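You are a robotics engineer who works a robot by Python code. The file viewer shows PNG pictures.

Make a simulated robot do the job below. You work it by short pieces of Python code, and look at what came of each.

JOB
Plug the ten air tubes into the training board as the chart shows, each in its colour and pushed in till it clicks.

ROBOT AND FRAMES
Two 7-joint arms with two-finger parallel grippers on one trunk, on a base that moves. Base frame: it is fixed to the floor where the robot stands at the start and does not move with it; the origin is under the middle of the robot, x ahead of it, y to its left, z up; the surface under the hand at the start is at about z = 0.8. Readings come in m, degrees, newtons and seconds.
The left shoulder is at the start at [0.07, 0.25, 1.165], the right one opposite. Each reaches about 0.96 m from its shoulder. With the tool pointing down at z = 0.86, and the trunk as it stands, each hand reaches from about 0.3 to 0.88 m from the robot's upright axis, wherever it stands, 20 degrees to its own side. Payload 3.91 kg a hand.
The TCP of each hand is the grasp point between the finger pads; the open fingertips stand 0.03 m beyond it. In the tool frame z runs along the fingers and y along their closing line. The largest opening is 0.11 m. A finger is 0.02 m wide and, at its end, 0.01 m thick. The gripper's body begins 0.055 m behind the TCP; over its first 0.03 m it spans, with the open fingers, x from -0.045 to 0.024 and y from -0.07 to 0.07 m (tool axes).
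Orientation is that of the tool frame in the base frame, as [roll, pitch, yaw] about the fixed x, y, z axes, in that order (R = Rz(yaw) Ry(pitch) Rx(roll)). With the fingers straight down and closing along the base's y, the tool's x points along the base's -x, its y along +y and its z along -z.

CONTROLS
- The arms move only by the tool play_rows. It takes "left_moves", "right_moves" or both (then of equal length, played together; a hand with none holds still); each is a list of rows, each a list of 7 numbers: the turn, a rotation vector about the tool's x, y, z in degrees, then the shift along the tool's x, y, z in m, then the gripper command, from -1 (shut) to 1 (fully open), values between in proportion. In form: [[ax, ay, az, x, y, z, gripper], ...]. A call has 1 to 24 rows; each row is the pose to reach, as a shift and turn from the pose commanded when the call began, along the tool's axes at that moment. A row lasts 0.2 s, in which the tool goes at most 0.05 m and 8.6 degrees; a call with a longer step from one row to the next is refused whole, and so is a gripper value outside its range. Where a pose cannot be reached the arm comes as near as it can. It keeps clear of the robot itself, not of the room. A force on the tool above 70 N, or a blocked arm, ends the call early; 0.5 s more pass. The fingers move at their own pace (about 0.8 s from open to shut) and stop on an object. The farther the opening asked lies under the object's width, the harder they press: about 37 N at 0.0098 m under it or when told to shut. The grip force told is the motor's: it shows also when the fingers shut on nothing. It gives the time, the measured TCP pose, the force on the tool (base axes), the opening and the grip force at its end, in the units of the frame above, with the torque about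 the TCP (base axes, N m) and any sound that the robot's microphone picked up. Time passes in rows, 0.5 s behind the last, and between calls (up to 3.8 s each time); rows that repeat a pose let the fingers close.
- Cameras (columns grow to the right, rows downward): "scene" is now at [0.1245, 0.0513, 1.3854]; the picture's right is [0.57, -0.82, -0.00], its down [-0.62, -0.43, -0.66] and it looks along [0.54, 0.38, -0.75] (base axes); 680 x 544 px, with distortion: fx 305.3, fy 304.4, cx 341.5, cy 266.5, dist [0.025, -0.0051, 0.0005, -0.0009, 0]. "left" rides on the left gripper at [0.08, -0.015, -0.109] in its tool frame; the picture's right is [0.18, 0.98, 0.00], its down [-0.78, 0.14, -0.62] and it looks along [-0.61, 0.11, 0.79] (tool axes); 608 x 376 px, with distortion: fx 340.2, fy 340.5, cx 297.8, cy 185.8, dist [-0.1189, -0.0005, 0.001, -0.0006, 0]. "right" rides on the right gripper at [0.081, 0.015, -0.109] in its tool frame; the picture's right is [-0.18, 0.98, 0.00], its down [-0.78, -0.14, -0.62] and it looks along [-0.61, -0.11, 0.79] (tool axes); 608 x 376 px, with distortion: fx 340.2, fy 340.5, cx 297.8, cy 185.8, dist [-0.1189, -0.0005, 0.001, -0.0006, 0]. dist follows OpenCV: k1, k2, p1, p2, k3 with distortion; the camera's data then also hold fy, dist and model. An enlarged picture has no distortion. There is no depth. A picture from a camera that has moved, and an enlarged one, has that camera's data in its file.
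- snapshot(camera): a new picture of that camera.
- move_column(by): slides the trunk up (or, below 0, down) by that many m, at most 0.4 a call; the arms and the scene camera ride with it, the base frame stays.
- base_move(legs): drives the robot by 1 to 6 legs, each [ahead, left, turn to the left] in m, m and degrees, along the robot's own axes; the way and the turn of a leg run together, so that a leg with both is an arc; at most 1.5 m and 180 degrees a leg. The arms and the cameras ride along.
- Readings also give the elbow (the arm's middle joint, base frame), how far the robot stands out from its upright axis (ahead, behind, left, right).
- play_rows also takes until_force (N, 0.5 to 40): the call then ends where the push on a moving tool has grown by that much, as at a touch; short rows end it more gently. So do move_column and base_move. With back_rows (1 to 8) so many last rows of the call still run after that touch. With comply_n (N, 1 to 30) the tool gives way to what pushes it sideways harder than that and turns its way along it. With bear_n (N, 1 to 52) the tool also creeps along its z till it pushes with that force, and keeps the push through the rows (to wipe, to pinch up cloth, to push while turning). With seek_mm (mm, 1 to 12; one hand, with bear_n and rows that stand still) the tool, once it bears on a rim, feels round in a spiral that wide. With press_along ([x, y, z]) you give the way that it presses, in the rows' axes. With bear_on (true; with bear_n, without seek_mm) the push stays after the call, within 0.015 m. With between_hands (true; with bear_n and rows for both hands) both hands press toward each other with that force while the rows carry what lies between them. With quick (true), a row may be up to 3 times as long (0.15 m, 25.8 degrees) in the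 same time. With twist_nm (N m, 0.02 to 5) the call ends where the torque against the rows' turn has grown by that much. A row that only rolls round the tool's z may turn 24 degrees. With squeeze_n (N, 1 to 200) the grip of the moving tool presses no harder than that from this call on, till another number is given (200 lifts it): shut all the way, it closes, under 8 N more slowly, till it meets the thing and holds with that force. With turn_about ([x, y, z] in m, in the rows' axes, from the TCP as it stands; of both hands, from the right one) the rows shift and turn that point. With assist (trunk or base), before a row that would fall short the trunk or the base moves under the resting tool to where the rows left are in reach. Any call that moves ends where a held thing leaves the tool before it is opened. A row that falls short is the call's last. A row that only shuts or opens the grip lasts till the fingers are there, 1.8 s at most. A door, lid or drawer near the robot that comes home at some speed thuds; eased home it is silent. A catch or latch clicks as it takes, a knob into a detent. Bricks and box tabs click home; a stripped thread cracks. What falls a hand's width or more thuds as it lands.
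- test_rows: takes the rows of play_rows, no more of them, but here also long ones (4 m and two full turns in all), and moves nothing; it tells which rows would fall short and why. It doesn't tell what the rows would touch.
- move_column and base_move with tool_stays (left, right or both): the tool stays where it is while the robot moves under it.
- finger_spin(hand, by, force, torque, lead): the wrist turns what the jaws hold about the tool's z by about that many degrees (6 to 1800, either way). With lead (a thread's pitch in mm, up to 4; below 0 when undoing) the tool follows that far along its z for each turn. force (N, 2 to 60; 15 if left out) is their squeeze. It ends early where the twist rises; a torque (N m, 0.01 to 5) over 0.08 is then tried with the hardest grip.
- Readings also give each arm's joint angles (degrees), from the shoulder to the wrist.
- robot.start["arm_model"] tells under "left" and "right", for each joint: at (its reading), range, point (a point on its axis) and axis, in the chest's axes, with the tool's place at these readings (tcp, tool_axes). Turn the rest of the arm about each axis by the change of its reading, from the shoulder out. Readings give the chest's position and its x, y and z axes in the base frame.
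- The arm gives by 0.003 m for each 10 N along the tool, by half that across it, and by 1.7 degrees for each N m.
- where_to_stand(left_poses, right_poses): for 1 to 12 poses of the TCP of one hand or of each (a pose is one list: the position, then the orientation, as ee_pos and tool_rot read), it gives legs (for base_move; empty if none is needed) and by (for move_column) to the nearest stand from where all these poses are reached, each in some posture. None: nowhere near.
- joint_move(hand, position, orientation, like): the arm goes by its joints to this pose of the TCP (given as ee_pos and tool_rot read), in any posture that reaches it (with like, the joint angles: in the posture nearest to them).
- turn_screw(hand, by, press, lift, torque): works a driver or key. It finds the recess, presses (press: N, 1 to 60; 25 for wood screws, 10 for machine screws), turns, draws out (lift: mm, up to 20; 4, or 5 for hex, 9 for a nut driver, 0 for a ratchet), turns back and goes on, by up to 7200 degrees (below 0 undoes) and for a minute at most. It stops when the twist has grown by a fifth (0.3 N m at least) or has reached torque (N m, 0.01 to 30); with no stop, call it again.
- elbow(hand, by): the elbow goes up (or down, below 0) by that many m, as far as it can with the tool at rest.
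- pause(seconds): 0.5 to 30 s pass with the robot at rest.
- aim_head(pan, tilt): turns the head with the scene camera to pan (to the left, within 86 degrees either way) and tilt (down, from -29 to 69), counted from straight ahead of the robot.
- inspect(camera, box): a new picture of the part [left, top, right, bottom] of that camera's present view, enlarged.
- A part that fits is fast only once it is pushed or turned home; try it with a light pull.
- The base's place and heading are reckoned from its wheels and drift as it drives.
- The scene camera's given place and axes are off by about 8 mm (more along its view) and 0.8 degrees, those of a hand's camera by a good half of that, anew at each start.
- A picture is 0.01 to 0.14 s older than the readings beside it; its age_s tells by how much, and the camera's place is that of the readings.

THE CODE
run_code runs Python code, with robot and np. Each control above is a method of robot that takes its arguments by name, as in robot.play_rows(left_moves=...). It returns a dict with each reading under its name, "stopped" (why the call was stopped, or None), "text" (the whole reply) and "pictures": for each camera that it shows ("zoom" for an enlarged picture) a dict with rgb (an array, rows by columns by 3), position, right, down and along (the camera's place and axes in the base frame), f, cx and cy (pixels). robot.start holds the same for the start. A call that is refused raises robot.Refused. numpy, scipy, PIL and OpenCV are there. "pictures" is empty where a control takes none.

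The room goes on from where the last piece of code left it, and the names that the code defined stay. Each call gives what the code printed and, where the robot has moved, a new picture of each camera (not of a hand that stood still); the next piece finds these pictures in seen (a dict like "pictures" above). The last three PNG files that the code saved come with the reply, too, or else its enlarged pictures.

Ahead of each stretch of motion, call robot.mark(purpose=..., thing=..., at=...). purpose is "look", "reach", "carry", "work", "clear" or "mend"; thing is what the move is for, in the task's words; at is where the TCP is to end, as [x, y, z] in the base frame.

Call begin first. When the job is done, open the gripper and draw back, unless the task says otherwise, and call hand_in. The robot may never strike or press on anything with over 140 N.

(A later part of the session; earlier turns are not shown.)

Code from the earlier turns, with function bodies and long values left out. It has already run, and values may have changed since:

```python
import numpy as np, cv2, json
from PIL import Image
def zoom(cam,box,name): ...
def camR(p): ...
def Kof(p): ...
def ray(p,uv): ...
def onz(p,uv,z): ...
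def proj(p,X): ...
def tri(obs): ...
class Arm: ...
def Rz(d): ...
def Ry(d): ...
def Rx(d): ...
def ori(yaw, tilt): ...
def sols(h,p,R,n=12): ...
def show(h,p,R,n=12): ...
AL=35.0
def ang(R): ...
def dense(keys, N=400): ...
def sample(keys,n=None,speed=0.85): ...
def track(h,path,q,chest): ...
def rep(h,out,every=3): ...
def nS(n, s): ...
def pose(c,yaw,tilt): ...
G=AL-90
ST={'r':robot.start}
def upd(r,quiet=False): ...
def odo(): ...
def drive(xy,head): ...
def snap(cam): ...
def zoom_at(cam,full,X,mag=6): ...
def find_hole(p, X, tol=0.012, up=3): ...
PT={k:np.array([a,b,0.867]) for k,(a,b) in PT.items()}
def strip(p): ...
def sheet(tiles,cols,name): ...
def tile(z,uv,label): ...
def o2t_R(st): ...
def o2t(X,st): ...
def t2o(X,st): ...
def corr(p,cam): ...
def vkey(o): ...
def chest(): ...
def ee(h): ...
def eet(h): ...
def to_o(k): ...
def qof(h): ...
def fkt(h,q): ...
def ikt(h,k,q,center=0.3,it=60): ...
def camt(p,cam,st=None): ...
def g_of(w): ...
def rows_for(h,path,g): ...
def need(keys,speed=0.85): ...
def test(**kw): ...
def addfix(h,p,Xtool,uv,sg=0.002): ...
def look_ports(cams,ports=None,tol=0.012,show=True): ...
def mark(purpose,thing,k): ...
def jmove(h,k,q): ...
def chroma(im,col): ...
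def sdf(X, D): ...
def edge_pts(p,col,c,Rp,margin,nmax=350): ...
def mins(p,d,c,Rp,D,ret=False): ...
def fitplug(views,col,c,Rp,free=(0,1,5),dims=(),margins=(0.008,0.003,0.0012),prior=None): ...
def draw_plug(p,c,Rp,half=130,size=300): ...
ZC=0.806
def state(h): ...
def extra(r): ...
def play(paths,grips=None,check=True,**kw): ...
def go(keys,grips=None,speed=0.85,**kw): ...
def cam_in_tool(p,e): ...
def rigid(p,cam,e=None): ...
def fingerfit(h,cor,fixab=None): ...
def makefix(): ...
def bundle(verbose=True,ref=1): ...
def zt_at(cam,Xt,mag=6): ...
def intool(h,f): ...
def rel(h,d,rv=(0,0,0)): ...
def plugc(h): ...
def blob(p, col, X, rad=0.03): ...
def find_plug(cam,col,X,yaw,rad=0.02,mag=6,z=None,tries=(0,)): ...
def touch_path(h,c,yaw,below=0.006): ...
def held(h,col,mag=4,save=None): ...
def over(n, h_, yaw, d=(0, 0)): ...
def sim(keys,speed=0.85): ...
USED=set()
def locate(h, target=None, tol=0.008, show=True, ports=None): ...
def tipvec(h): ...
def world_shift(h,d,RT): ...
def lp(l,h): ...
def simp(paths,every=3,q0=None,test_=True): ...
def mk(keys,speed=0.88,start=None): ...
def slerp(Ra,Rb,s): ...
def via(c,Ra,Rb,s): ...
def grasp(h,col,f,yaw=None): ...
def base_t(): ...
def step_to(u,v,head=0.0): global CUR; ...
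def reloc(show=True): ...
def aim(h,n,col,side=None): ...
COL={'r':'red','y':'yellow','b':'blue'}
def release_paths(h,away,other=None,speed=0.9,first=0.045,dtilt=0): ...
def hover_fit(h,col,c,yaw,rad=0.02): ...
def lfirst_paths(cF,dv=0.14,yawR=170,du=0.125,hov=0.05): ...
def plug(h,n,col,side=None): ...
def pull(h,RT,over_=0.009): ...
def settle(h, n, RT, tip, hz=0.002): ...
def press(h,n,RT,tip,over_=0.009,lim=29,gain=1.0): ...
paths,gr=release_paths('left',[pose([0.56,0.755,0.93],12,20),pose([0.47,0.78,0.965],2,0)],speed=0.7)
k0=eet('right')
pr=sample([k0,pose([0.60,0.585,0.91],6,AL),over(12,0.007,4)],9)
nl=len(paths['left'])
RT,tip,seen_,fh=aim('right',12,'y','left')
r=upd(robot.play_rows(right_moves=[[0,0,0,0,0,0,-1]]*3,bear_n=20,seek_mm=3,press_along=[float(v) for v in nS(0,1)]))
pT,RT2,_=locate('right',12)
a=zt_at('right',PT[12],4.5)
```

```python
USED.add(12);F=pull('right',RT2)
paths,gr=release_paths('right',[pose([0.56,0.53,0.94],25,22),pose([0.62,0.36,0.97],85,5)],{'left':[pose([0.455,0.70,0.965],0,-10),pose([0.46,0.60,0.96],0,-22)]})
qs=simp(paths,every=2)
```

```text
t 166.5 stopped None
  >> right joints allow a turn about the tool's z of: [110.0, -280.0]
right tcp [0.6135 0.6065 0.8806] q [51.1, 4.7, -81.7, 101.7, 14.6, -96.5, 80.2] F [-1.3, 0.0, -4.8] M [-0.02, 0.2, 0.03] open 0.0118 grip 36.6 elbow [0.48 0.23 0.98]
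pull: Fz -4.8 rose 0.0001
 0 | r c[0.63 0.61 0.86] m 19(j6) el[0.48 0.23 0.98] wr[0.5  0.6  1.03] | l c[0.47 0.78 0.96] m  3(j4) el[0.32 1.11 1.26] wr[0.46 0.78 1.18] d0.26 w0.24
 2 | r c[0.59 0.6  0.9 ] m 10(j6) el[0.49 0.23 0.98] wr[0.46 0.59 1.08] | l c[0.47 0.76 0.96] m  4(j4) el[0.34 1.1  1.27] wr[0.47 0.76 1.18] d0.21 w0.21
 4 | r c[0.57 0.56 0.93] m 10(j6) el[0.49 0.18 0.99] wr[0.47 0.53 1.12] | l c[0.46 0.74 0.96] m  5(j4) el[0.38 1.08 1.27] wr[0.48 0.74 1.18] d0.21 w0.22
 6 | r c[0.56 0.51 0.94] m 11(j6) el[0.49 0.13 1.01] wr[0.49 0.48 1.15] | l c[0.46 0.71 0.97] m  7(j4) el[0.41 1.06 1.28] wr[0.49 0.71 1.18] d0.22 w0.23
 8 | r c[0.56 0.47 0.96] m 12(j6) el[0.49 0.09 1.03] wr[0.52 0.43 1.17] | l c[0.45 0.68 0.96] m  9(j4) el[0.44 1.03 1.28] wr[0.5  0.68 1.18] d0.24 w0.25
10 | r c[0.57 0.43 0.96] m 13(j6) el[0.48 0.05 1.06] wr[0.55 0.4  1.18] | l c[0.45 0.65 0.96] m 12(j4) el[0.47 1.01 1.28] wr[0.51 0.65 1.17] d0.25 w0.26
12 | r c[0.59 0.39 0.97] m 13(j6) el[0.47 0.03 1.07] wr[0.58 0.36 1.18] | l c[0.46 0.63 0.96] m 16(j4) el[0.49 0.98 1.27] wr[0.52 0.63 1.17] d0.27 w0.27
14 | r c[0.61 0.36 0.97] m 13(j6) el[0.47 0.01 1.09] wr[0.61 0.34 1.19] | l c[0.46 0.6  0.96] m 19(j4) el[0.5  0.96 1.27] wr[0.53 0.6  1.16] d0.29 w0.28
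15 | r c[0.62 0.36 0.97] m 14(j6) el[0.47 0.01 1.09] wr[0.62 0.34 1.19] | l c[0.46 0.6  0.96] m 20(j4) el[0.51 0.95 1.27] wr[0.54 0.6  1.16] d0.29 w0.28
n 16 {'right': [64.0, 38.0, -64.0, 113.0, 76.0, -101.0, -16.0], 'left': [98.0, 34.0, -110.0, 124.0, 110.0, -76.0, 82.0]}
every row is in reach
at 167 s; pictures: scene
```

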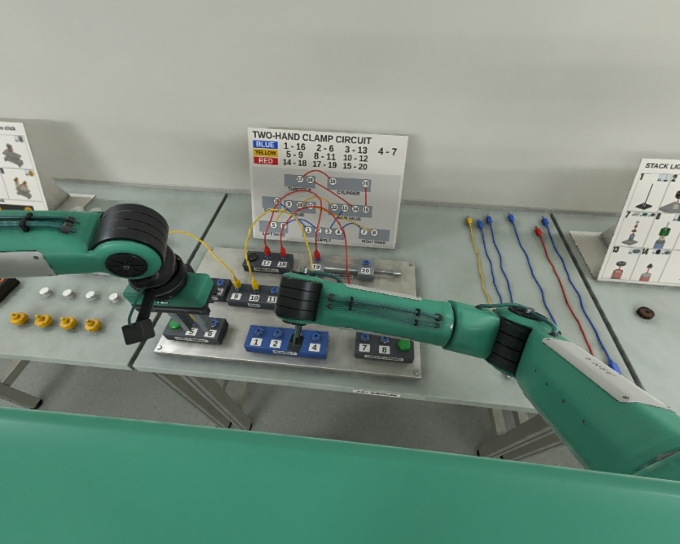

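```python
paths,gr=release_paths('right',[pose([0.56,0.53,0.94],25,22),pose([0.65,0.35,0.965],90,3)],{'left':[pose([0.455,0.70,0.965],0,-10),pose([0.46,0.62,0.96],0,-20)]})
mark('clear','yellow tube in ports 10 and 12',paths['right'][-1])
r=play(paths,gr)
mark('reach','far plug of the first blue tube',pose([0.997,0.123,ZC],180,G))
step_to(0.125,0.24)
fN,pN=find_plug('scene','b',[0.536,0.123],180,rad=0.012);fF,pF=find_plug('scene','b',[0.999,0.123],0,rad=0.012)
sheet([draw_plug(pN,fN['c'],fN['R']),draw_plug(pF,fF['c'],fF['R'])],2,'b.png')
zoom('scene',[10,110,310,350],'a')
```

```text
t 171.1 stopped None
  >> left joints allow a turn about the tool's z of: [260.0, -110.0] | right joints allow a turn about the tool's z of: [200.0, -150.0]
right tcp [0.6496 0.3442 0.9951] q [68.4, 38.6, -68.4, 108.5, 77.1, -99.1, -24.1] F [0.6, 0.1, -0.1] M [0.01, 0.04, 0.01] open 0.0228 grip 0.1 elbow [0.48 0.01 1.12]
left tcp [0.4636 0.6212 0.9865] q [98.6, 37.8, -110.0, 127.0, 106.8, -76.0, 82.7] F [0.1, -0.5, -0.1] M [-0.01, -0.02, 0.03] open 0.0226 grip 0.0 elbow [0.49 0.98 1.27]
t 173.3 stopped None
reloc [1, 2, 3, 4, 6, 7, 8, 11, 13, 16] drift mm [0.9 0.4] deg 0.05 res mm 0.1 base (array([0.1233, 0.2489]), np.float64(0.3809956849520347))
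scene b [0.5314 0.1189 0.806 ] yaw -178.8 med 0.247 [220]
scene b [0.9979 0.1196 0.806 ] yaw 0.8 med 0.193 [125]
at 173 s; pictures: scene, right, left, b.png, a.png
```

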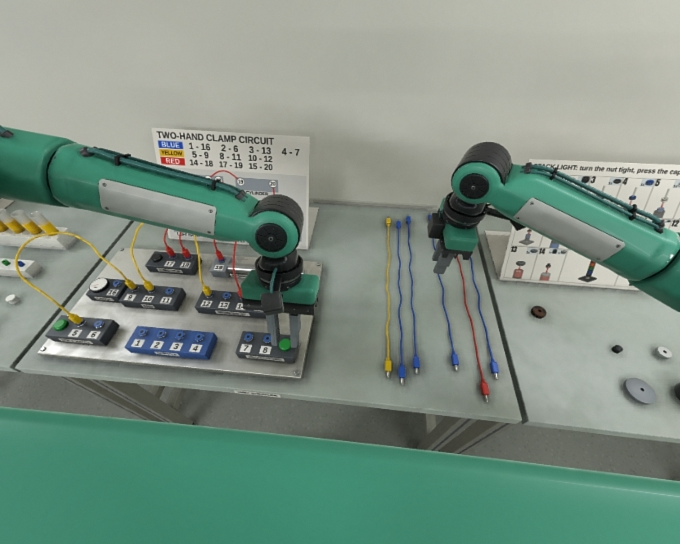

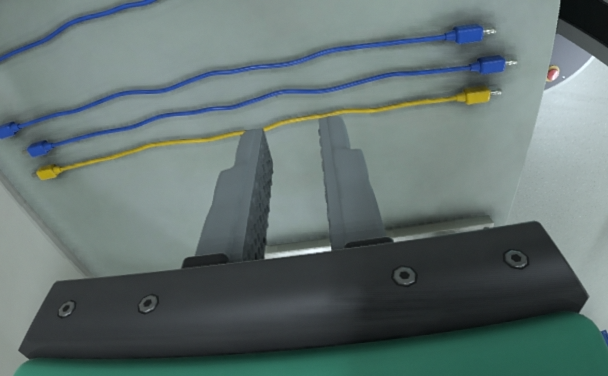

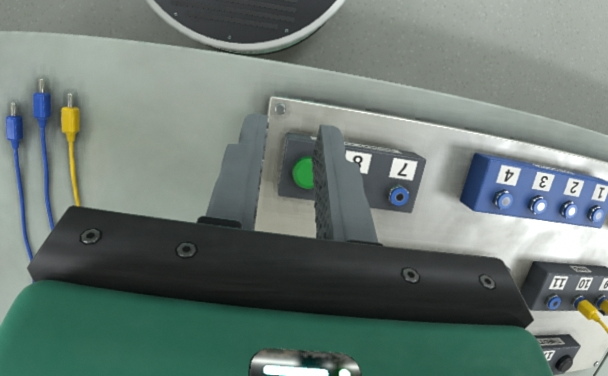

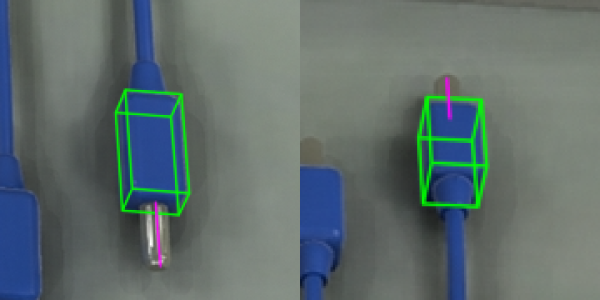

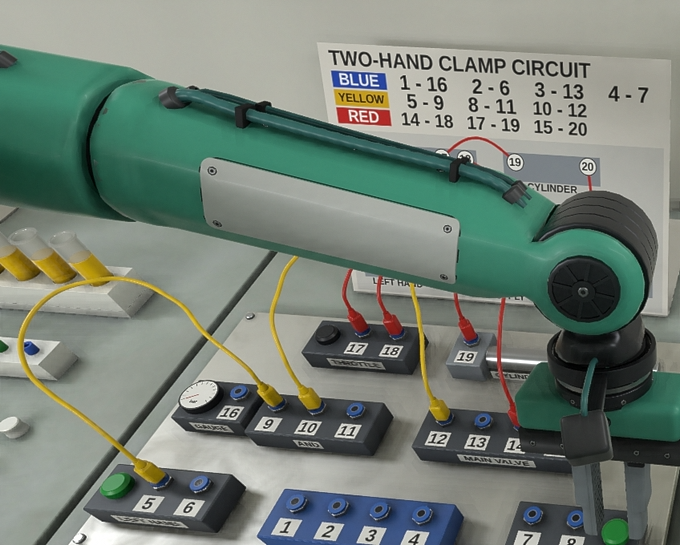

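```python
cN,cF=fN['c'],fF['c']
hovF=pose(cF+[-0.002,-0.001,0.028],181,G);Ra=eet('right')[1]
paths=mk({'right':[via([0.90,0.11,0.915],Ra,hovF[1],0.68),hovF]})
qs=simp(paths)
OPEN=g_of(0.022)
r=play(paths,{'right':OPEN})
fF=hover_fit('right','b',cF,0,rad=0.012)
if fF['med']<0.2 and np.linalg.norm(fF['c']-cF)<0.007:
    fF['c'][1]-=0.0007
    print(grasp('right','b',fF))
```

```text
0 | r c[0.69 0.1  0.97] m 15(j6) el[ 0.51 -0.23  1.11] wr[0.68 0.09 1.19]
 3 | r c[0.75 0.1  0.96] m 18(j6) el[ 0.53 -0.2   1.13] wr[0.71 0.12 1.17]
 6 | r c[0.82 0.11 0.94] m 27(j6) el[ 0.55 -0.18  1.14] wr[0.74 0.14 1.14]
 9 | r c[0.89 0.11 0.92] m 40(j6) el[ 0.56 -0.16  1.14] wr[0.77 0.14 1.09]
12 | r c[0.96 0.11 0.87] m 45(j2) el[ 0.56 -0.14  1.12] wr[0.8  0.13 1.02]
15 | r c[1.   0.12 0.83] m 41(j2) el[ 0.56 -0.11  1.1 ] wr[0.82 0.12 0.96]
n 16 {'right': [72.0, 18.0, -100.0, 60.0, 21.0, -40.0, -97.0]}
every row is in reach
t 177.4 stopped None
  >> right joints allow a turn about the tool's z of: [270.0, -110.0]
right tcp [0.9757 0.1204 0.8551] q [71.4, 19.4, -98.3, 61.6, 20.3, -41.2, -97.6] F [0.1, -0.1, -0.4] M [-0.01, -0.01, 0.02] open 0.0228 grip 0.0 elbow [ 0.56 -0.12  1.1 ]
right b [0.9984 0.1204 0.806 ] yaw -0.4 med 0.184 [597]
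in tool: n -0.0491 y 0.0006 s 0.0226 axis tilt n 0.0 y 1.4 med 0.184 [597]
t 180.3 stopped stopped in row 11 (right hand): the force on the tool changed by as much as was asked; the commanded pose now lies on the row's line, as far along as the tool got
  >> right joints allow a turn about the tool's z of: [270.0, -110.0] | stopped in row 11 (right hand): the force on the tool changed by as much as was asked; the commanded pose now lies on the row's line, as far along as the tool got
right tcp [0.9813 0.1186 0.825 ] q [68.9, 16.7, -98.1, 55.8, 18.2, -39.2, -96.2] F [-0.5, -0.2, 1.4] M [0.03, 0.02, 0.0] open 0.0228 grip 0.0 elbow [ 0.56 -0.1   1.08]
right b [0.9986 0.1207 0.8057] yaw 0.0 med 0.089 [686]
in tool: n -0.0193 y -0.0021 s 0.0174 axis tilt n 0.1 y -0.0 med 0.089 [686]
t 181.0 stopped None
  >> right joints allow a turn about the tool's z of: [270.0, -110.0]
right tcp [0.9796 0.1208 0.825 ] q [68.9, 16.8, -98.1, 56.4, 18.0, -39.8, -96.0] F [0.5, 0.2, 0.8] M [0.0, 0.01, 0.03] open 0.0119 grip 36.5 elbow [ 0.56 -0.1   1.08]
right held s 0.0184 y 0.0005 med 0.128 [295]
True
at 181 s; pictures: scene, right, b.png, a.png
```

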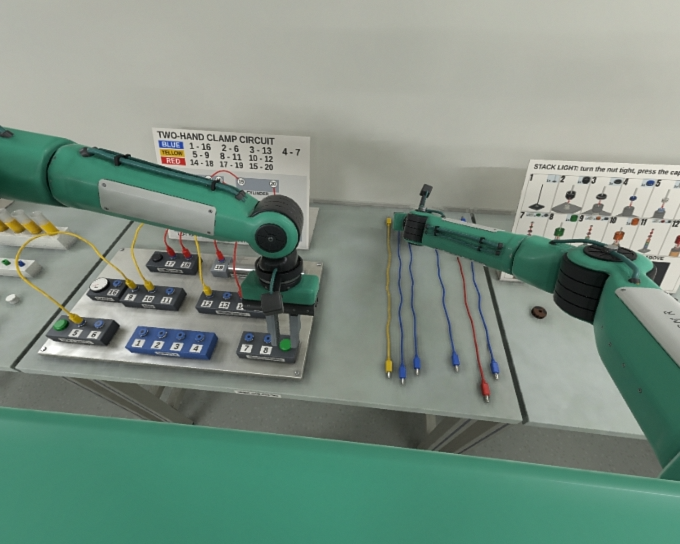

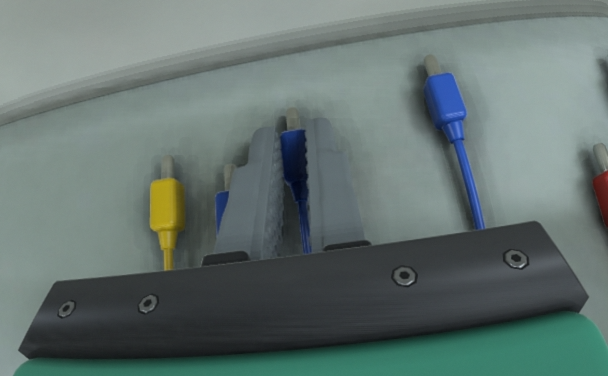

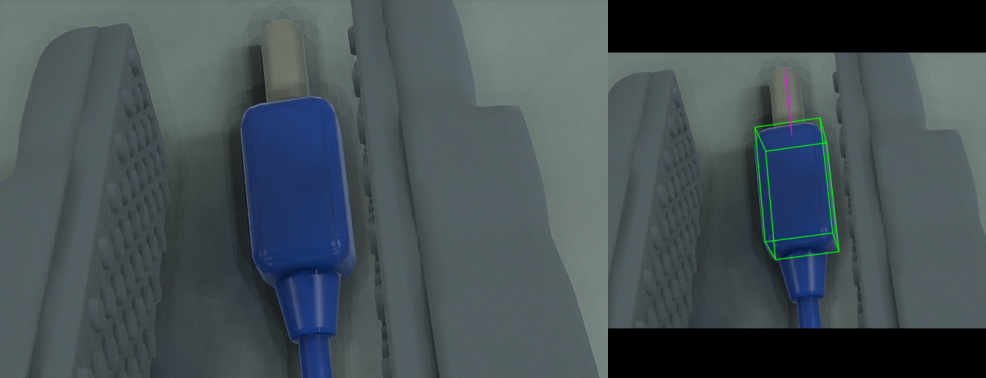

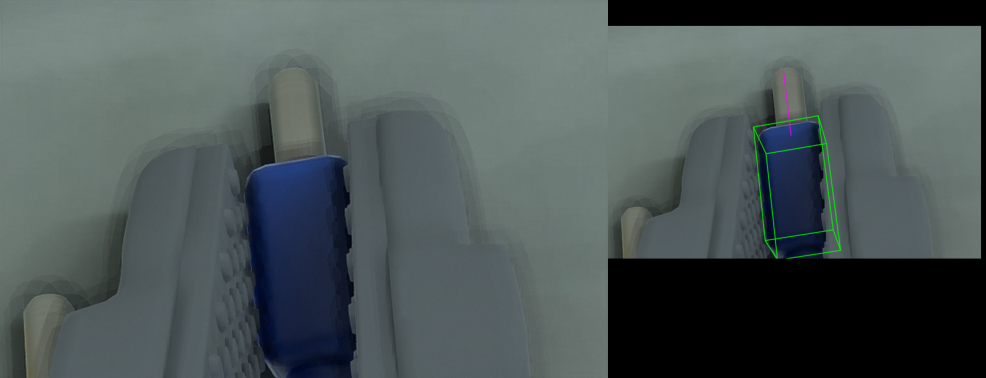

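```python
c=plugc('right')
hovN=pose(cN+[-0.002,0,0.04],-5,G)
kr=[pose(c+[-0.012,-0.003,0.04],180,G+8),pose([0.935,0.06,0.895],165,-22),pose([0.895,0.012,0.915],145,0)]
pr=sample([eet('right')]+kr);pl=sample([eet('left'),pose([0.515,0.20,0.92],-3,-40),hovN],len(pr)+1);pr+=[pr[-1]]
paths={'right':pr,'left':pl}
qs=simp(paths,every=2)
mark('reach','near plug of the first blue tube',pose(cN,0,G))
r=play(paths)
fN=hover_fit('left','b',cN,174,rad=0.018)
```

```text
0 | r c[0.99 0.12 0.82] m 40(j2) el[ 0.56 -0.1   1.1 ] wr[0.83 0.12 0.96] | l c[0.49 0.36 0.96] m 19(j4) el[0.53 0.72 1.27] wr[0.56 0.36 1.16] d0.58 w0.41
 2 | r c[0.97 0.11 0.87] m 43(j2) el[ 0.57 -0.12  1.14] wr[0.84 0.11 1.04] | l c[0.5  0.31 0.95] m 27(j4) el[0.56 0.66 1.25] wr[0.59 0.31 1.15] d0.53 w0.34
 4 | r c[0.95 0.08 0.89] m 45(j2) el[ 0.57 -0.13  1.16] wr[0.85 0.09 1.08] | l c[0.5  0.26 0.94] m 35(j6) el[0.58 0.61 1.23] wr[0.61 0.26 1.13] d0.48 w0.29
 6 | r c[0.93 0.05 0.9 ] m 44(j6) el[ 0.57 -0.14  1.17] wr[0.87 0.07 1.11] | l c[0.51 0.21 0.93] m 32(j6) el[0.59 0.56 1.2 ] wr[0.64 0.21 1.1 ] d0.45 w0.26
 8 | r c[0.91 0.03 0.91] m 36(j6) el[ 0.57 -0.15  1.17] wr[0.88 0.04 1.12] | l c[0.52 0.17 0.9 ] m 26(j2) el[0.59 0.51 1.17] wr[0.67 0.16 1.06] d0.41 w0.25
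10 | r c[0.9  0.01 0.91] m 31(j6) el[ 0.57 -0.15  1.17] wr[0.9  0.01 1.13] | l c[0.53 0.13 0.87] m 19(j2) el[0.58 0.45 1.13] wr[0.69 0.12 1.  ] d0.39 w0.26
12 | r c[0.9  0.01 0.92] m 30(j6) el[ 0.57 -0.15  1.17] wr[0.9  0.01 1.13] | l c[0.53 0.12 0.85] m 15(j2) el[0.57 0.42 1.11] wr[0.7  0.1  0.97] d0.39 w0.27
n 13 {'right': [81.0, 25.0, -88.0, 53.0, 84.0, -84.0, -116.0], 'left': [73.0, -8.0, -107.0, 59.0, 131.0, -97.0, 59.0]}
every row is in reach
t 184.8 stopped None
  >> left joints allow a turn about the tool's z of: [240.0, -130.0] | right joints allow a turn about the tool's z of: [290.0, -50.0]
right tcp [0.8976 0.0091 0.9422] q [81.5, 25.7, -87.4, 55.5, 83.8, -84.5, -114.5] F [0.2, 0.0, -0.8] M [0.03, 0.04, 0.01] open 0.0119 grip 37.0 elbow [ 0.56 -0.16  1.17]
left tcp [0.5483 0.1165 0.8649] q [73.0, -7.5, -105.6, 60.4, 130.1, -96.4, 60.4] F [0.7, 0.1, 0.4] M [-0.05, 0.04, 0.01] open 0.0226 grip 0.0 elbow [0.57 0.43 1.1 ]
left b [0.5137 0.1195 0.806 ] yaw -178.9 med 0.113 [470]
in tool: n -0.0588 y 0.0001 s 0.0348 axis tilt n 0.1 y -5.8 med 0.113 [470]
at 185 s; pictures: scene, right, left, b.png
```

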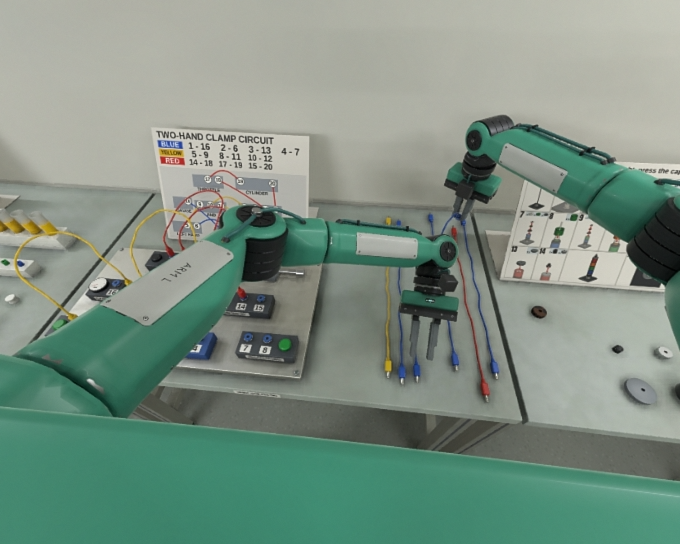

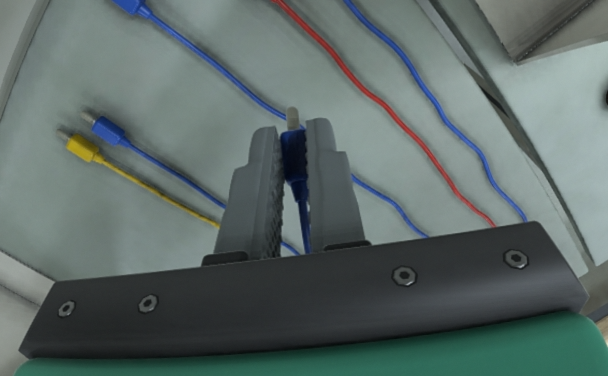

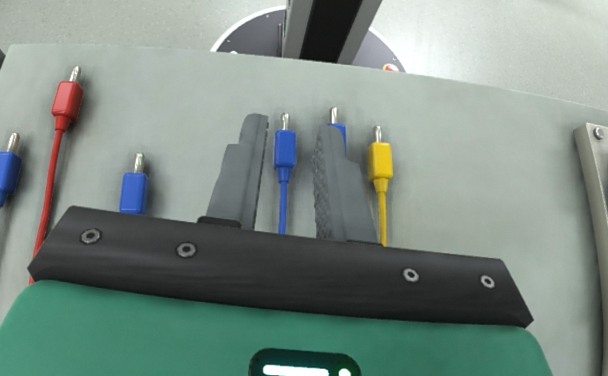

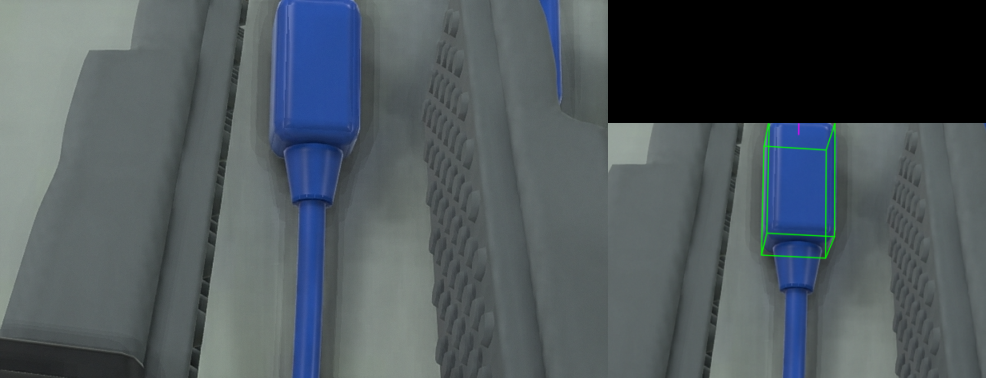

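```python
fN=hover_fit('left','b',fN['c'],181,rad=0.012)
fN['c'][1]-=0.001
print(grasp('left','b',fN,yaw=180))
zoom('scene',[110,170,310,330],'c')
```

```text
left b [0.5127 0.1195 0.806 ] yaw -179.0 med 0.167 [526]
in tool: n -0.0588 y 0.0000 s 0.0359 axis tilt n 0.1 y -5.7 med 0.167 [526]
t 188.4 stopped stopped in row 12 (left hand): the force on the tool changed by as much as was asked; the commanded pose now lies on the row's line, as far along as the tool got
  >> left joints allow a turn about the tool's z of: [240.0, -120.0] | stopped in row 12 (left hand): the force on the tool changed by as much as was asked; the commanded pose now lies on the row's line, as far along as the tool got
left tcp [0.5329 0.1175 0.8251] q [69.6, -6.2, -107.3, 61.1, 129.1, -90.8, 61.7] F [0.2, 0.3, -0.1] M [0.01, -0.02, -0.02] open 0.0226 grip 0.0 elbow [0.56 0.44 1.08]
left b [0.5121 0.1194 0.8058] yaw -180.0 med 0.085 [688]
in tool: n -0.0192 y 0.0017 s 0.0209 axis tilt n 0.3 y -0.5 med 0.085 [688]
t 189.0 stopped None
  >> left joints allow a turn about the tool's z of: [240.0, -120.0]
left tcp [0.5319 0.1185 0.8258] q [69.6, -5.9, -107.3, 61.6, 129.0, -90.6, 61.9] F [-0.3, -0.1, -0.1] M [0.01, 0.04, 0.01] open 0.012 grip 36.5 elbow [0.56 0.44 1.08]
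left held s 0.0199 y -0.0001 med 0.110 [388]
True
at 189 s; pictures: scene, left, b.png, a.png, c.png
```

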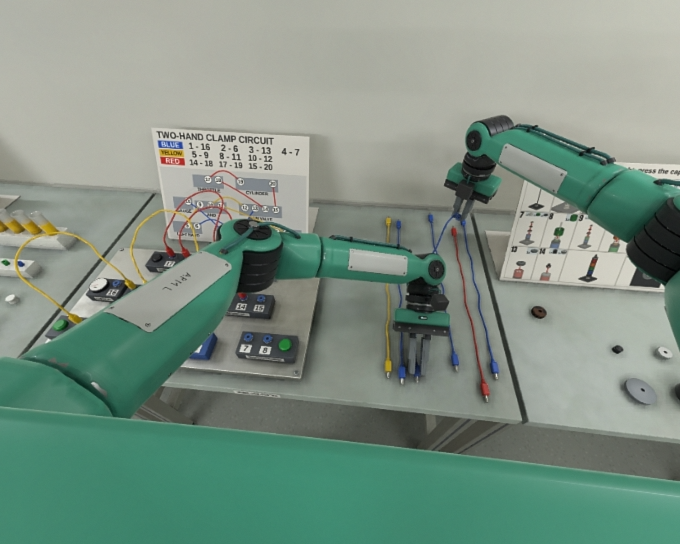

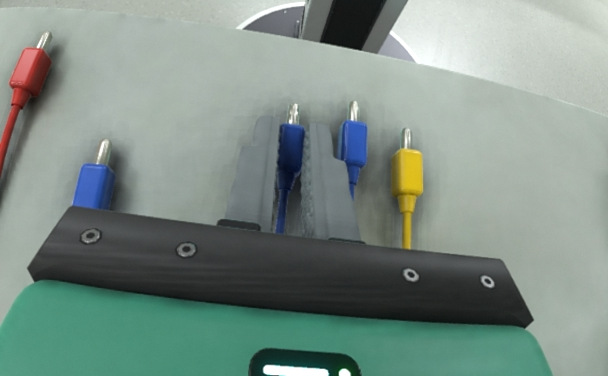

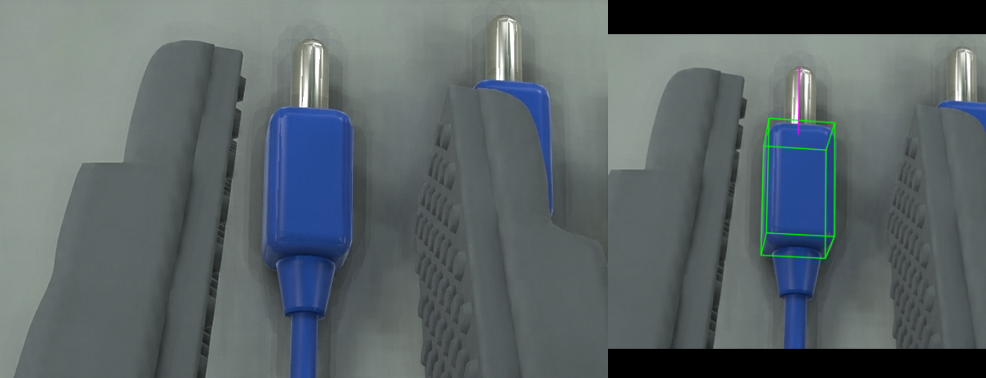

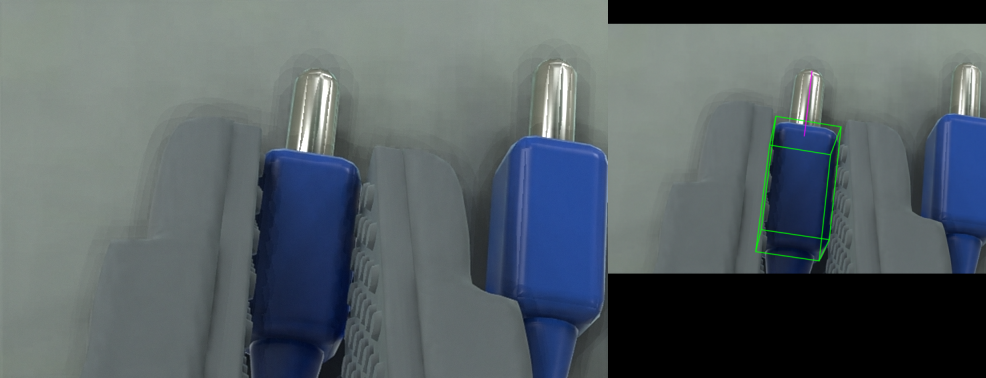

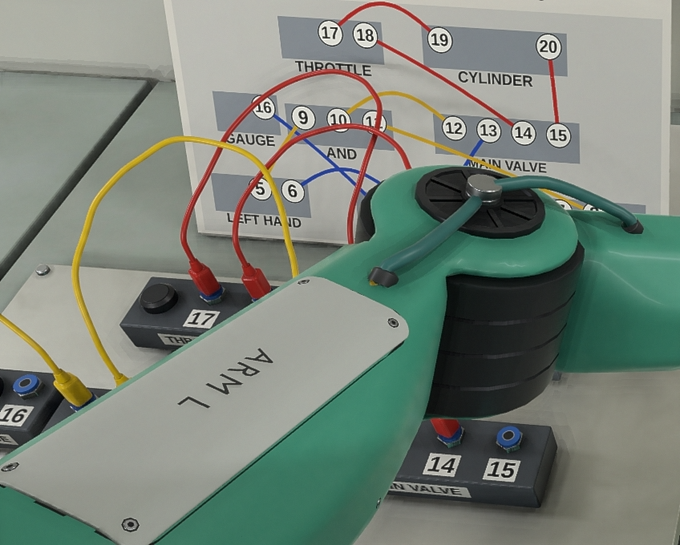

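```python
c=plugc('left')
paths=mk({'left':[pose(c+[0.008,0,0.035],0,G+8),pose([0.56,0.23,0.905],-3,-15),pose([0.585,0.42,0.925],-8,22),pose([0.59,0.55,0.92],-10,AL)],'right':[pose([0.82,0.07,0.95],105,15),pose([0.70,0.20,0.945],50,32),pose([0.655,0.335,0.93],6,AL)]},speed=0.92)
qs=simp(paths,every=2)
```

```text
0 | l c[0.52 0.12 0.82] m 17(j2) el[0.57 0.44 1.1 ] wr[0.68 0.12 0.96] | r c[0.89 0.02 0.92] m 29(j6) el[ 0.57 -0.16  1.17] wr[0.9  0.01 1.14] d0.40 w0.30
 2 | l c[0.53 0.12 0.86] m 21(j2) el[0.59 0.46 1.14] wr[0.67 0.12 1.02] | r c[0.86 0.03 0.94] m 27(j6) el[ 0.56 -0.17  1.17] wr[0.88 0.01 1.15] d0.36 w0.28
 4 | l c[0.54 0.16 0.88] m 26(j2) el[0.59 0.5  1.19] wr[0.65 0.15 1.07] | r c[0.84 0.05 0.95] m 27(j6) el[ 0.55 -0.19  1.17] wr[0.86 0.01 1.16] d0.32 w0.27
 6 | l c[0.55 0.2  0.9 ] m 32(j2) el[0.59 0.55 1.23] wr[0.63 0.2  1.1 ] | r c[0.81 0.08 0.95] m 33(j6) el[ 0.53 -0.22  1.16] wr[0.82 0.02 1.16] d0.29 w0.27
 8 | l c[0.56 0.25 0.91] m 34(j3) el[0.58 0.59 1.26] wr[0.6  0.25 1.12] | r c[0.78 0.11 0.95] m 41(j6) el[ 0.51 -0.24  1.15] wr[0.76 0.03 1.15] d0.26 w0.27
10 | l c[0.57 0.29 0.91] m 26(j4) el[0.57 0.63 1.28] wr[0.57 0.29 1.13] | r c[0.74 0.14 0.95] m 41(j4) el[ 0.5  -0.26  1.14] wr[0.7  0.05 1.14] d0.23 w0.28
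12 | l c[0.58 0.34 0.92] m 17(j4) el[0.54 0.68 1.3 ] wr[0.54 0.35 1.13] | r c[0.71 0.18 0.95] m 32(j4) el[ 0.5  -0.25  1.12] wr[0.65 0.09 1.13] d0.21 w0.28
14 | l c[0.58 0.4  0.92] m  9(j4) el[0.5  0.74 1.3 ] wr[0.51 0.41 1.13] | r c[0.69 0.22 0.94] m 27(j4) el[ 0.51 -0.22  1.1 ] wr[0.6  0.14 1.12] d0.21 w0.29
16 | l c[0.59 0.46 0.93] m  5(j4) el[0.44 0.8  1.28] wr[0.49 0.48 1.12] | r c[0.67 0.27 0.94] m 26(j4) el[ 0.53 -0.16  1.07] wr[0.56 0.2  1.12] d0.21 w0.28
18 | l c[0.59 0.52 0.92] m  4(j4) el[0.36 0.86 1.27] wr[0.47 0.54 1.1 ] | r c[0.66 0.31 0.93] m 21(j6) el[ 0.55 -0.09  1.05] wr[0.54 0.28 1.11] d0.22 w0.27
20 | l c[0.59 0.55 0.92] m  5(j4) el[0.32 0.87 1.26] wr[0.46 0.57 1.1 ] | r c[0.66 0.34 0.93] m 15(j6) el[ 0.55 -0.04  1.04] wr[0.53 0.32 1.11] d0.22 w0.26
n 21 {'left': [108.0, 73.0, -139.0, 139.0, 31.0, -52.0, 78.0], 'right': [62.0, 9.0, -83.0, 109.0, 29.0, -100.0, 84.0]}
every row is in reach
at 189 s; pictures: scene
```

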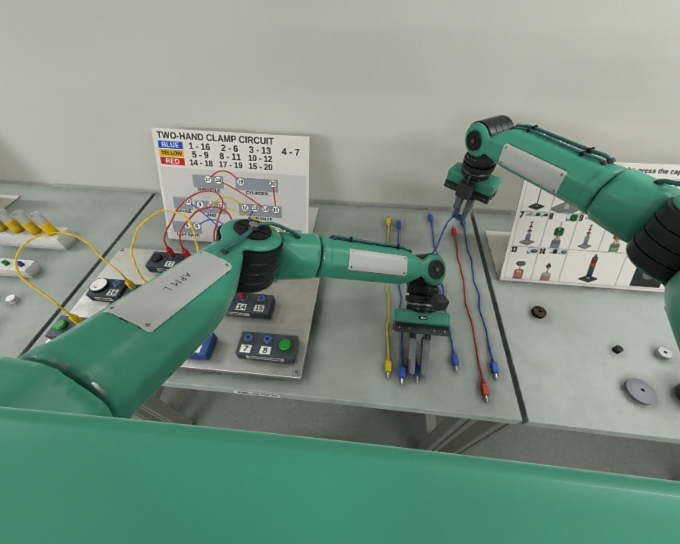

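```python
mark('carry','first blue tube to ports 13 and 3',over(13,0.006,3))
r=play(paths)
step_to(0.05,0.45)
print(plugc('left'),plugc('right'))
def seek(h,n,bear=20):
    r=upd(robot.play_rows(**{h+'_moves':[[0,0,0,0,0,0,-1]]*3},bear_n=bear,seek_mm=3,press_along=[float(v) for v in nS(0,1)]));extra(r);state(h)
    USED.add(n);pT,RT2,sn_=locate(h,n);USED.discard(n);d=pT+RT2@tipvec(h)-PT[n];print('tip - port',(d*1e3).round(1),RT2@nS(0,1))
    return 'snap' in r['text'],-d[2],RT2
def plug(h,n,col,side=None):
    RT,tip,seen_,fh=aim(h,n,col,side);d=tip-PT[n]
    if not seen_ or np.linalg.norm(d[:2])>0.005 or not 0.0005<d[2]<0.015 or abs(fh['c'][1])>0.001: print('CHECK before pressing');return False
    mark('work','press the %s plug into port %d'%(COL[col],n),eet(h)[0]-d-[0,0,0.014])
    if np.linalg.norm(d[:2])>0.0015:
        settle(h,n,RT,tip,min(0.003,d[2]));RT,tip,seen_,fh=aim(h,n,col,side);d=tip-PT[n]
        if np.linalg.norm(d[:2])>0.003: print('CHECK before pressing');return False
    sn,depth,RT2=seek(h,n);ST['RT']=RT2;ok=False
    if sn and depth>0.010:
        F=pull(h,RT2);ok=F<-1.3 and 'pop' not in ST['r']['text']
        if ok: USED.add(n)
    a=zt_at(h,PT[n],4.5);im=np.array(Image.open('a.png'));Image.fromarray(np.hstack([im[:376],a['rgb'][:376]])).save('a.png')
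    return ok
paths=mk({'right':[pose([0.612,0.563,0.905],3,AL),over(13,0.006,3)],'left':[pose([0.522,0.755,0.91],-10,AL)]},speed=0.4)
r=play(paths)
RT,tip,seen_,fh=aim('right',13,'b','left')
```

```text
t 194.4 stopped None
  >> left joints allow a turn about the tool's z of: [250.0, -100.0] | right joints allow a turn about the tool's z of: [130.0, -300.0]
left tcp [0.5691 0.5557 0.9389] q [95.3, 76.6, -123.9, 139.6, 32.9, -55.0, 72.7] F [0.9, -0.3, -0.4] M [0.03, 0.0, 0.01] open 0.012 grip 36.5 elbow [0.3  0.88 1.22]
right tcp [0.6346 0.3329 0.9477] q [62.0, 9.0, -82.7, 110.0, 28.8, -99.6, 84.0] F [0.2, -0.1, -1.1] M [-0.03, 0.01, -0.02] open 0.0119 grip 36.9 elbow [ 0.55 -0.05  1.04]
t 196.1 stopped None
reloc [1, 2, 3, 4, 7, 8, 11, 16, 20] drift mm [-0.9  0.5] deg 0.05 res mm 0.1 base (array([0.0552, 0.4415]), np.float64(-0.0696158019161271))
[0.5189 0.7432 0.9183] [0.5842 0.5262 0.927 ]
t 198.4 stopped None
  >> left joints allow a turn about the tool's z of: [250.0, -100.0] | right joints allow a turn about the tool's z of: [120.0, -290.0]
right tcp [0.615  0.5684 0.9022] q [60.9, 2.8, -84.3, 94.0, 26.1, -92.2, 83.0] F [-0.4, -0.9, -0.1] M [-0.02, 0.0, -0.02] open 0.0119 grip 36.8 elbow [0.47 0.19 1.03]
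left tcp [0.5026 0.7615 0.9303] q [94.1, 77.7, -124.1, 138.1, 31.3, -53.1, 72.3] F [0.5, 0.0, 0.8] M [0.02, -0.02, -0.03] open 0.012 grip 36.9 elbow [0.23 1.08 1.22]
right held s 0.0187 y 0.0004 med 0.084 [320]
right ports [11, 13, 15] dp [-0.8  0.3 -0.9] drot [-0.08  0.01  0.06] res 0.1
tip - port [-0.9  2.1  6.4] axis [-0.0015 -0.0086 -1.    ]
at 198 s; pictures: scene, right, left, a.png
```

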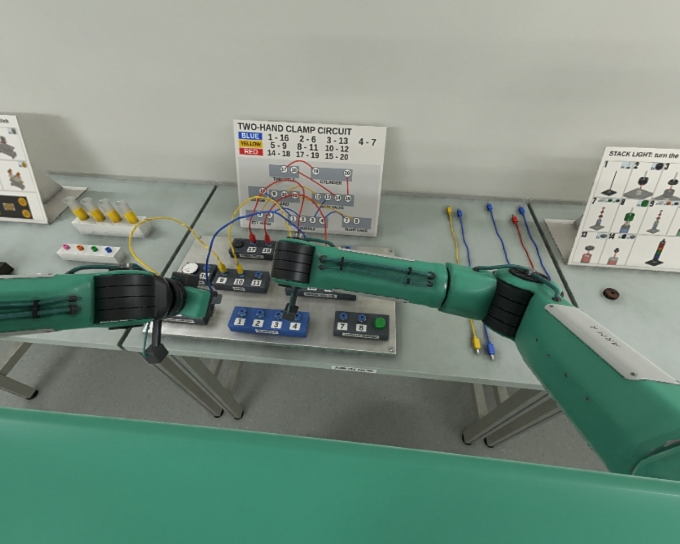

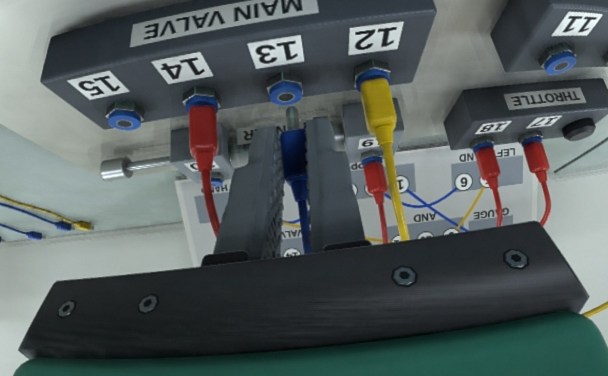

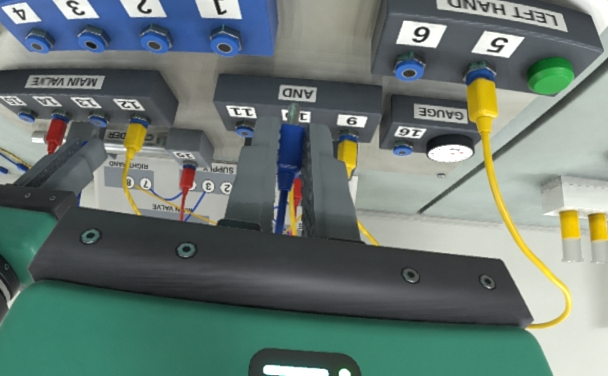

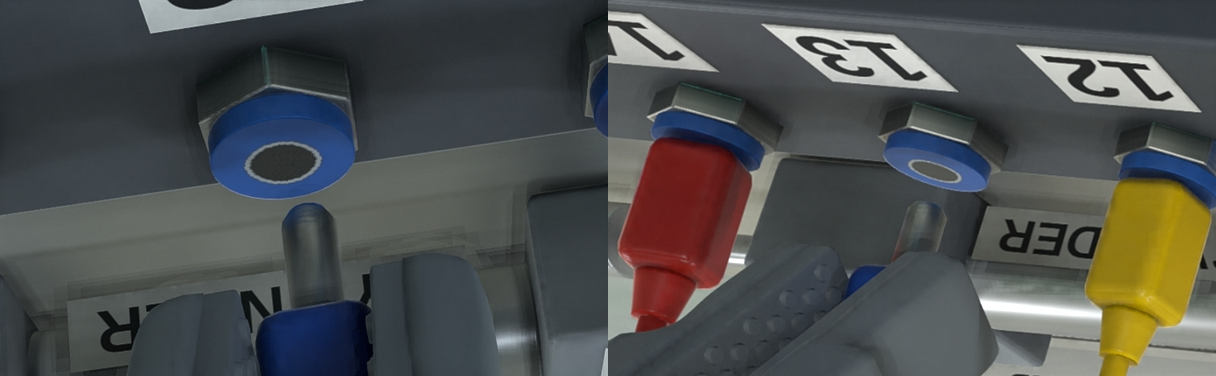

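```python
ok=plug('right',13,'b','left');print(ok)
paths,gr=release_paths('right',[pose([0.57,0.50,0.93],20,25),pose([0.60,0.36,0.96],60,12)],speed=0.8)
nr=len(paths['right']);k0=eet('left');pl=sample([k0,pose([0.523,0.66,0.90],-14,AL),over(3,0.005,-15)],8)
paths['left']=[k0]*(nr+1-8)+pl;paths['right']+=[paths['right'][-1]]
qs=simp(paths,every=2)
```

```text
right held s 0.0187 y 0.0004 med 0.078 [314]
right ports [11, 13, 15] dp [-0.8  0.3 -0.9] drot [-0.08  0.01  0.06] res 0.1
tip - port [-0.9  2.1  6.4] axis [-0.0015 -0.0086 -1.    ]
t 199.1 stopped None
  >> right joints allow a turn about the tool's z of: [120.0, -300.0]
right tcp [0.6172 0.5661 0.8989] q [60.5, 3.3, -84.5, 94.2, 25.4, -91.4, 83.2] F [-0.5, 0.5, 0.3] M [0.0, 0.02, -0.01] open 0.0119 grip 37.1 elbow [0.48 0.19 1.03]
right held s 0.0187 y 0.0004 med 0.073 [306]
right ports [11, 13, 15] dp [-1.7  0.6 -0.5] drot [-0.08  0.    0.09] res 0.2
tip - port [0.8 0.4 3.6] axis [ 0.0068  0.0004 -1.    ]
t 203.9 stopped stopped in row 3 (right hand): it sank and bears again, or is held from two sides; the commanded pose is now the measured one
  >> right joints allow a turn about the tool's z of: [120.0, -270.0] | the right tool went since the first touch: [-0.0016, -0.0002, -0.0067] | heard: snap | stopped in row 3 (right hand): it sank and bears again, or is held from two sides; the commanded pose is now the measured one
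right tcp [0.6132 0.5666 0.8808] q [58.7, 3.2, -86.2, 93.6, 20.8, -90.3, 84.8] F [-2.4, -1.8, 3.1] M [-0.04, 0.04, -0.02] open 0.0119 grip 36.9 elbow [0.46 0.19 1.02]
right ports [11, 15] dp [ 0.3 -0.1 -1. ] drot [-0.07  0.01  0.14] res 0.1
tip - port [  0.8  -0.1 -14. ] [ 0.0523 -0.0019 -0.9986]
t 204.5 stopped None
  >> right joints allow a turn about the tool's z of: [120.0, -270.0]
right tcp [0.6135 0.5666 0.881 ] q [58.7, 3.3, -86.0, 93.6, 21.2, -90.4, 84.5] F [-2.8, 1.0, -6.7] M [0.0, 0.27, -0.01] open 0.0119 grip 36.6 elbow [0.46 0.19 1.02]
pull: Fz -6.7 rose 0.0002
True
 0 | r c[0.63 0.57 0.86] m 25(j6) el[0.46 0.19 1.02] wr[0.5  0.56 1.03] | l c[0.52 0.76 0.91] m  6(j4) el[0.23 1.08 1.22] wr[0.39 0.78 1.09] d0.23 w0.25
 2 | r c[0.59 0.56 0.9 ] m 17(j6) el[0.47 0.19 1.03] wr[0.46 0.56 1.07] | l c[0.52 0.76 0.91] m  6(j4) el[0.23 1.08 1.22] wr[0.39 0.78 1.09] d0.21 w0.23
 4 | r c[0.58 0.53 0.92] m 19(j6) el[0.47 0.14 1.04] wr[0.47 0.5  1.11] | l c[0.52 0.76 0.91] m  6(j4) el[0.23 1.08 1.22] wr[0.39 0.78 1.09] d0.24 w0.29
 6 | r c[0.57 0.49 0.93] m 21(j6) el[0.47 0.09 1.06] wr[0.49 0.45 1.13] | l c[0.52 0.76 0.91] m  6(j4) el[0.23 1.08 1.22] wr[0.39 0.78 1.09] d0.28 w0.35
 8 | r c[0.57 0.44 0.95] m 24(j6) el[0.46 0.04 1.08] wr[0.51 0.4  1.15] | l c[0.52 0.73 0.91] m  5(j4) el[0.26 1.07 1.22] wr[0.4  0.75 1.08] d0.29 w0.38
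10 | r c[0.58 0.4  0.96] m 25(j6) el[0.45 0.   1.1 ] wr[0.54 0.36 1.17] | l c[0.52 0.69 0.91] m  5(j4) el[0.31 1.05 1.22] wr[0.4  0.72 1.08] d0.30 w0.40
12 | r c[0.6  0.37 0.96] m 26(j6) el[ 0.44 -0.02  1.11] wr[0.57 0.32 1.17] | l c[0.52 0.65 0.89] m  6(j4) el[0.36 1.02 1.21] wr[0.4  0.68 1.07] d0.30 w0.41
14 | r c[0.6  0.36 0.96] m 26(j6) el[ 0.44 -0.02  1.11] wr[0.58 0.32 1.17] | l c[0.52 0.63 0.88] m  8(j4) el[0.37 1.01 1.2 ] wr[0.4  0.66 1.06] d0.29 w0.41
n 15 {'right': [69.0, 36.0, -73.0, 111.0, 73.0, -88.0, 11.0], 'left': [85.0, 53.0, -120.0, 136.0, 24.0, -64.0, 89.0]}
every row is in reach
at 205 s; pictures: scene, right, a.png
```

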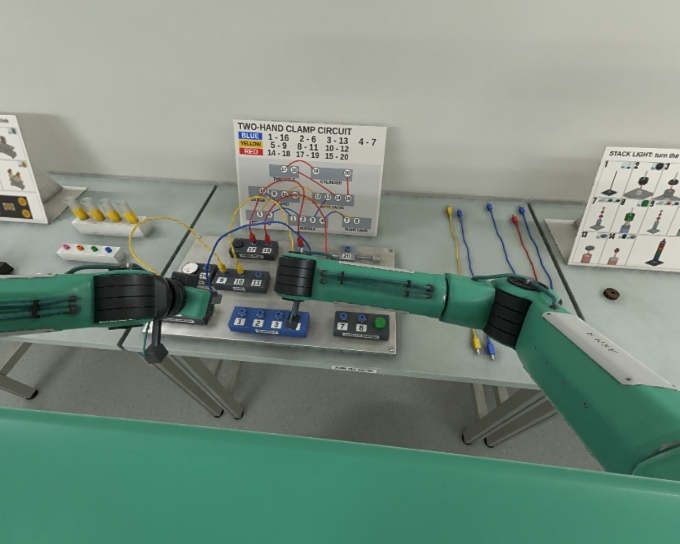

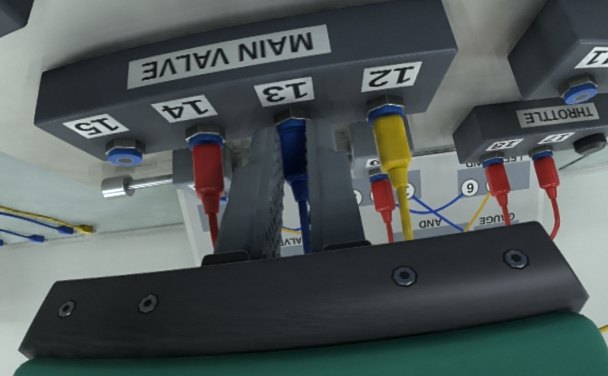

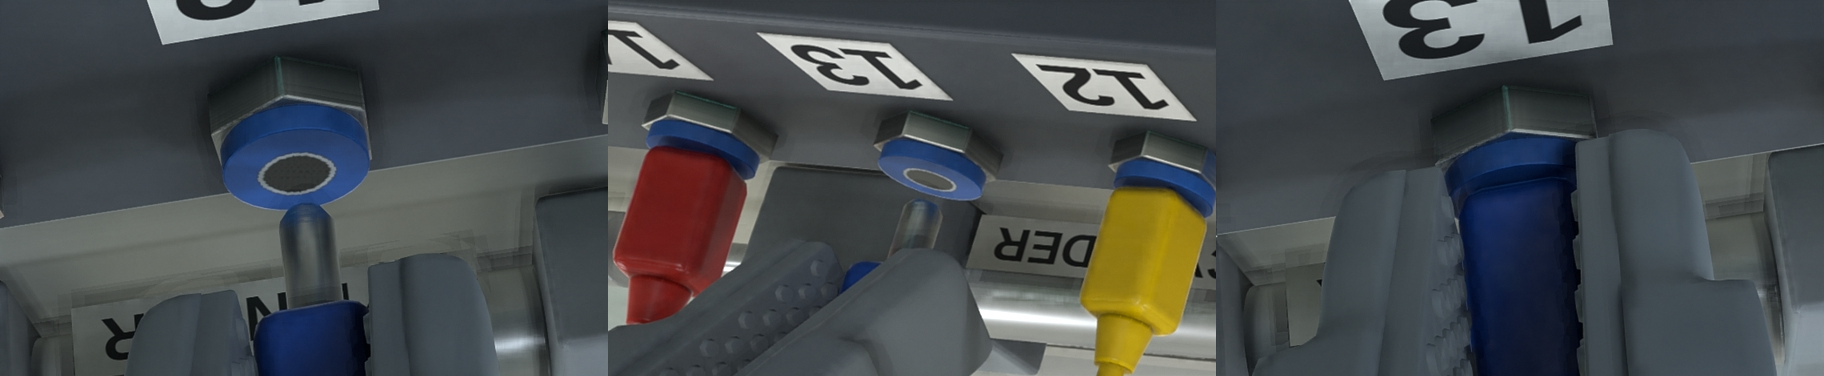

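```python
mark('carry','second end of the blue tube to port 3',over(3,0.005,-15))
r=play(paths,gr)
ok=plug('left',3,'b','right');print(ok)
zoom('scene',[110,140,410,380],'c')
```

```text
t 208.6 stopped None
  >> left joints allow a turn about the tool's z of: [280.0, -190.0] | right joints allow a turn about the tool's z of: [170.0, -180.0]
right tcp [0.5958 0.3499 0.9874] q [69.2, 36.0, -72.7, 112.0, 72.7, -88.1, 11.9] F [0.3, -0.2, 0.0] M [0.03, 0.01, -0.01] open 0.0219 grip 0.0 elbow [ 0.44 -0.02  1.12]
left tcp [0.5034 0.6355 0.8992] q [85.0, 53.7, -120.1, 136.8, 24.1, -64.5, 89.0] F [0.0, 0.0, 0.0] M [0.01, -0.04, -0.02] open 0.012 grip 37.3 elbow [0.37 1.01 1.19]
left held s 0.0200 y -0.0003 med 0.153 [372]
left ports [1, 2, 3, 4, 7, 8, 11, 15, 16] dp [ 0.7 -0.6  0.8] drot [0.1  0.   0.18] res 0.2
tip - port [-1.3 -0.3  3.8] axis [-0.0014  0.0037 -1.    ]
t 214.4 stopped stopped in row 3 (left hand): it sank and bears again, or is held from two sides; the commanded pose is now the measured one
  >> left joints allow a turn about the tool's z of: [280.0, -190.0] | the left tool went since the first touch: [-0.0017, 0.0001, -0.0066] | heard: snap | stopped in row 3 (left hand): it sank and bears again, or is held from two sides; the commanded pose is now the measured one
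left tcp [0.5047 0.6359 0.8813] q [80.0, 53.8, -119.6, 135.7, 15.8, -65.2, 92.0] F [-1.5, -2.0, 2.1] M [-0.04, 0.11, -0.01] open 0.012 grip 37.1 elbow [0.37 1.   1.17]
left ports [1, 2, 4, 7, 8, 11, 16] dp [-1.3 -0.5 -0.2] drot [ 0.04  0.04 -0.11] res 0.2
tip - port [  0.5  -0.1 -14. ] [ 0.0521 -0.0112 -0.9986]
t 215.0 stopped None
  >> left joints allow a turn about the tool's z of: [280.0, -190.0]
left tcp [0.5049 0.636  0.8814] q [80.1, 53.8, -119.5, 135.7, 16.3, -65.0, 91.8] F [-2.0, -2.7, -5.7] M [-0.11, 0.21, -0.04] open 0.012 grip 36.6 elbow [0.37 1.   1.17]
pull: Fz -5.7 rose 0.0001
True
at 215 s; pictures: scene, right, left, a.png, c.png
```

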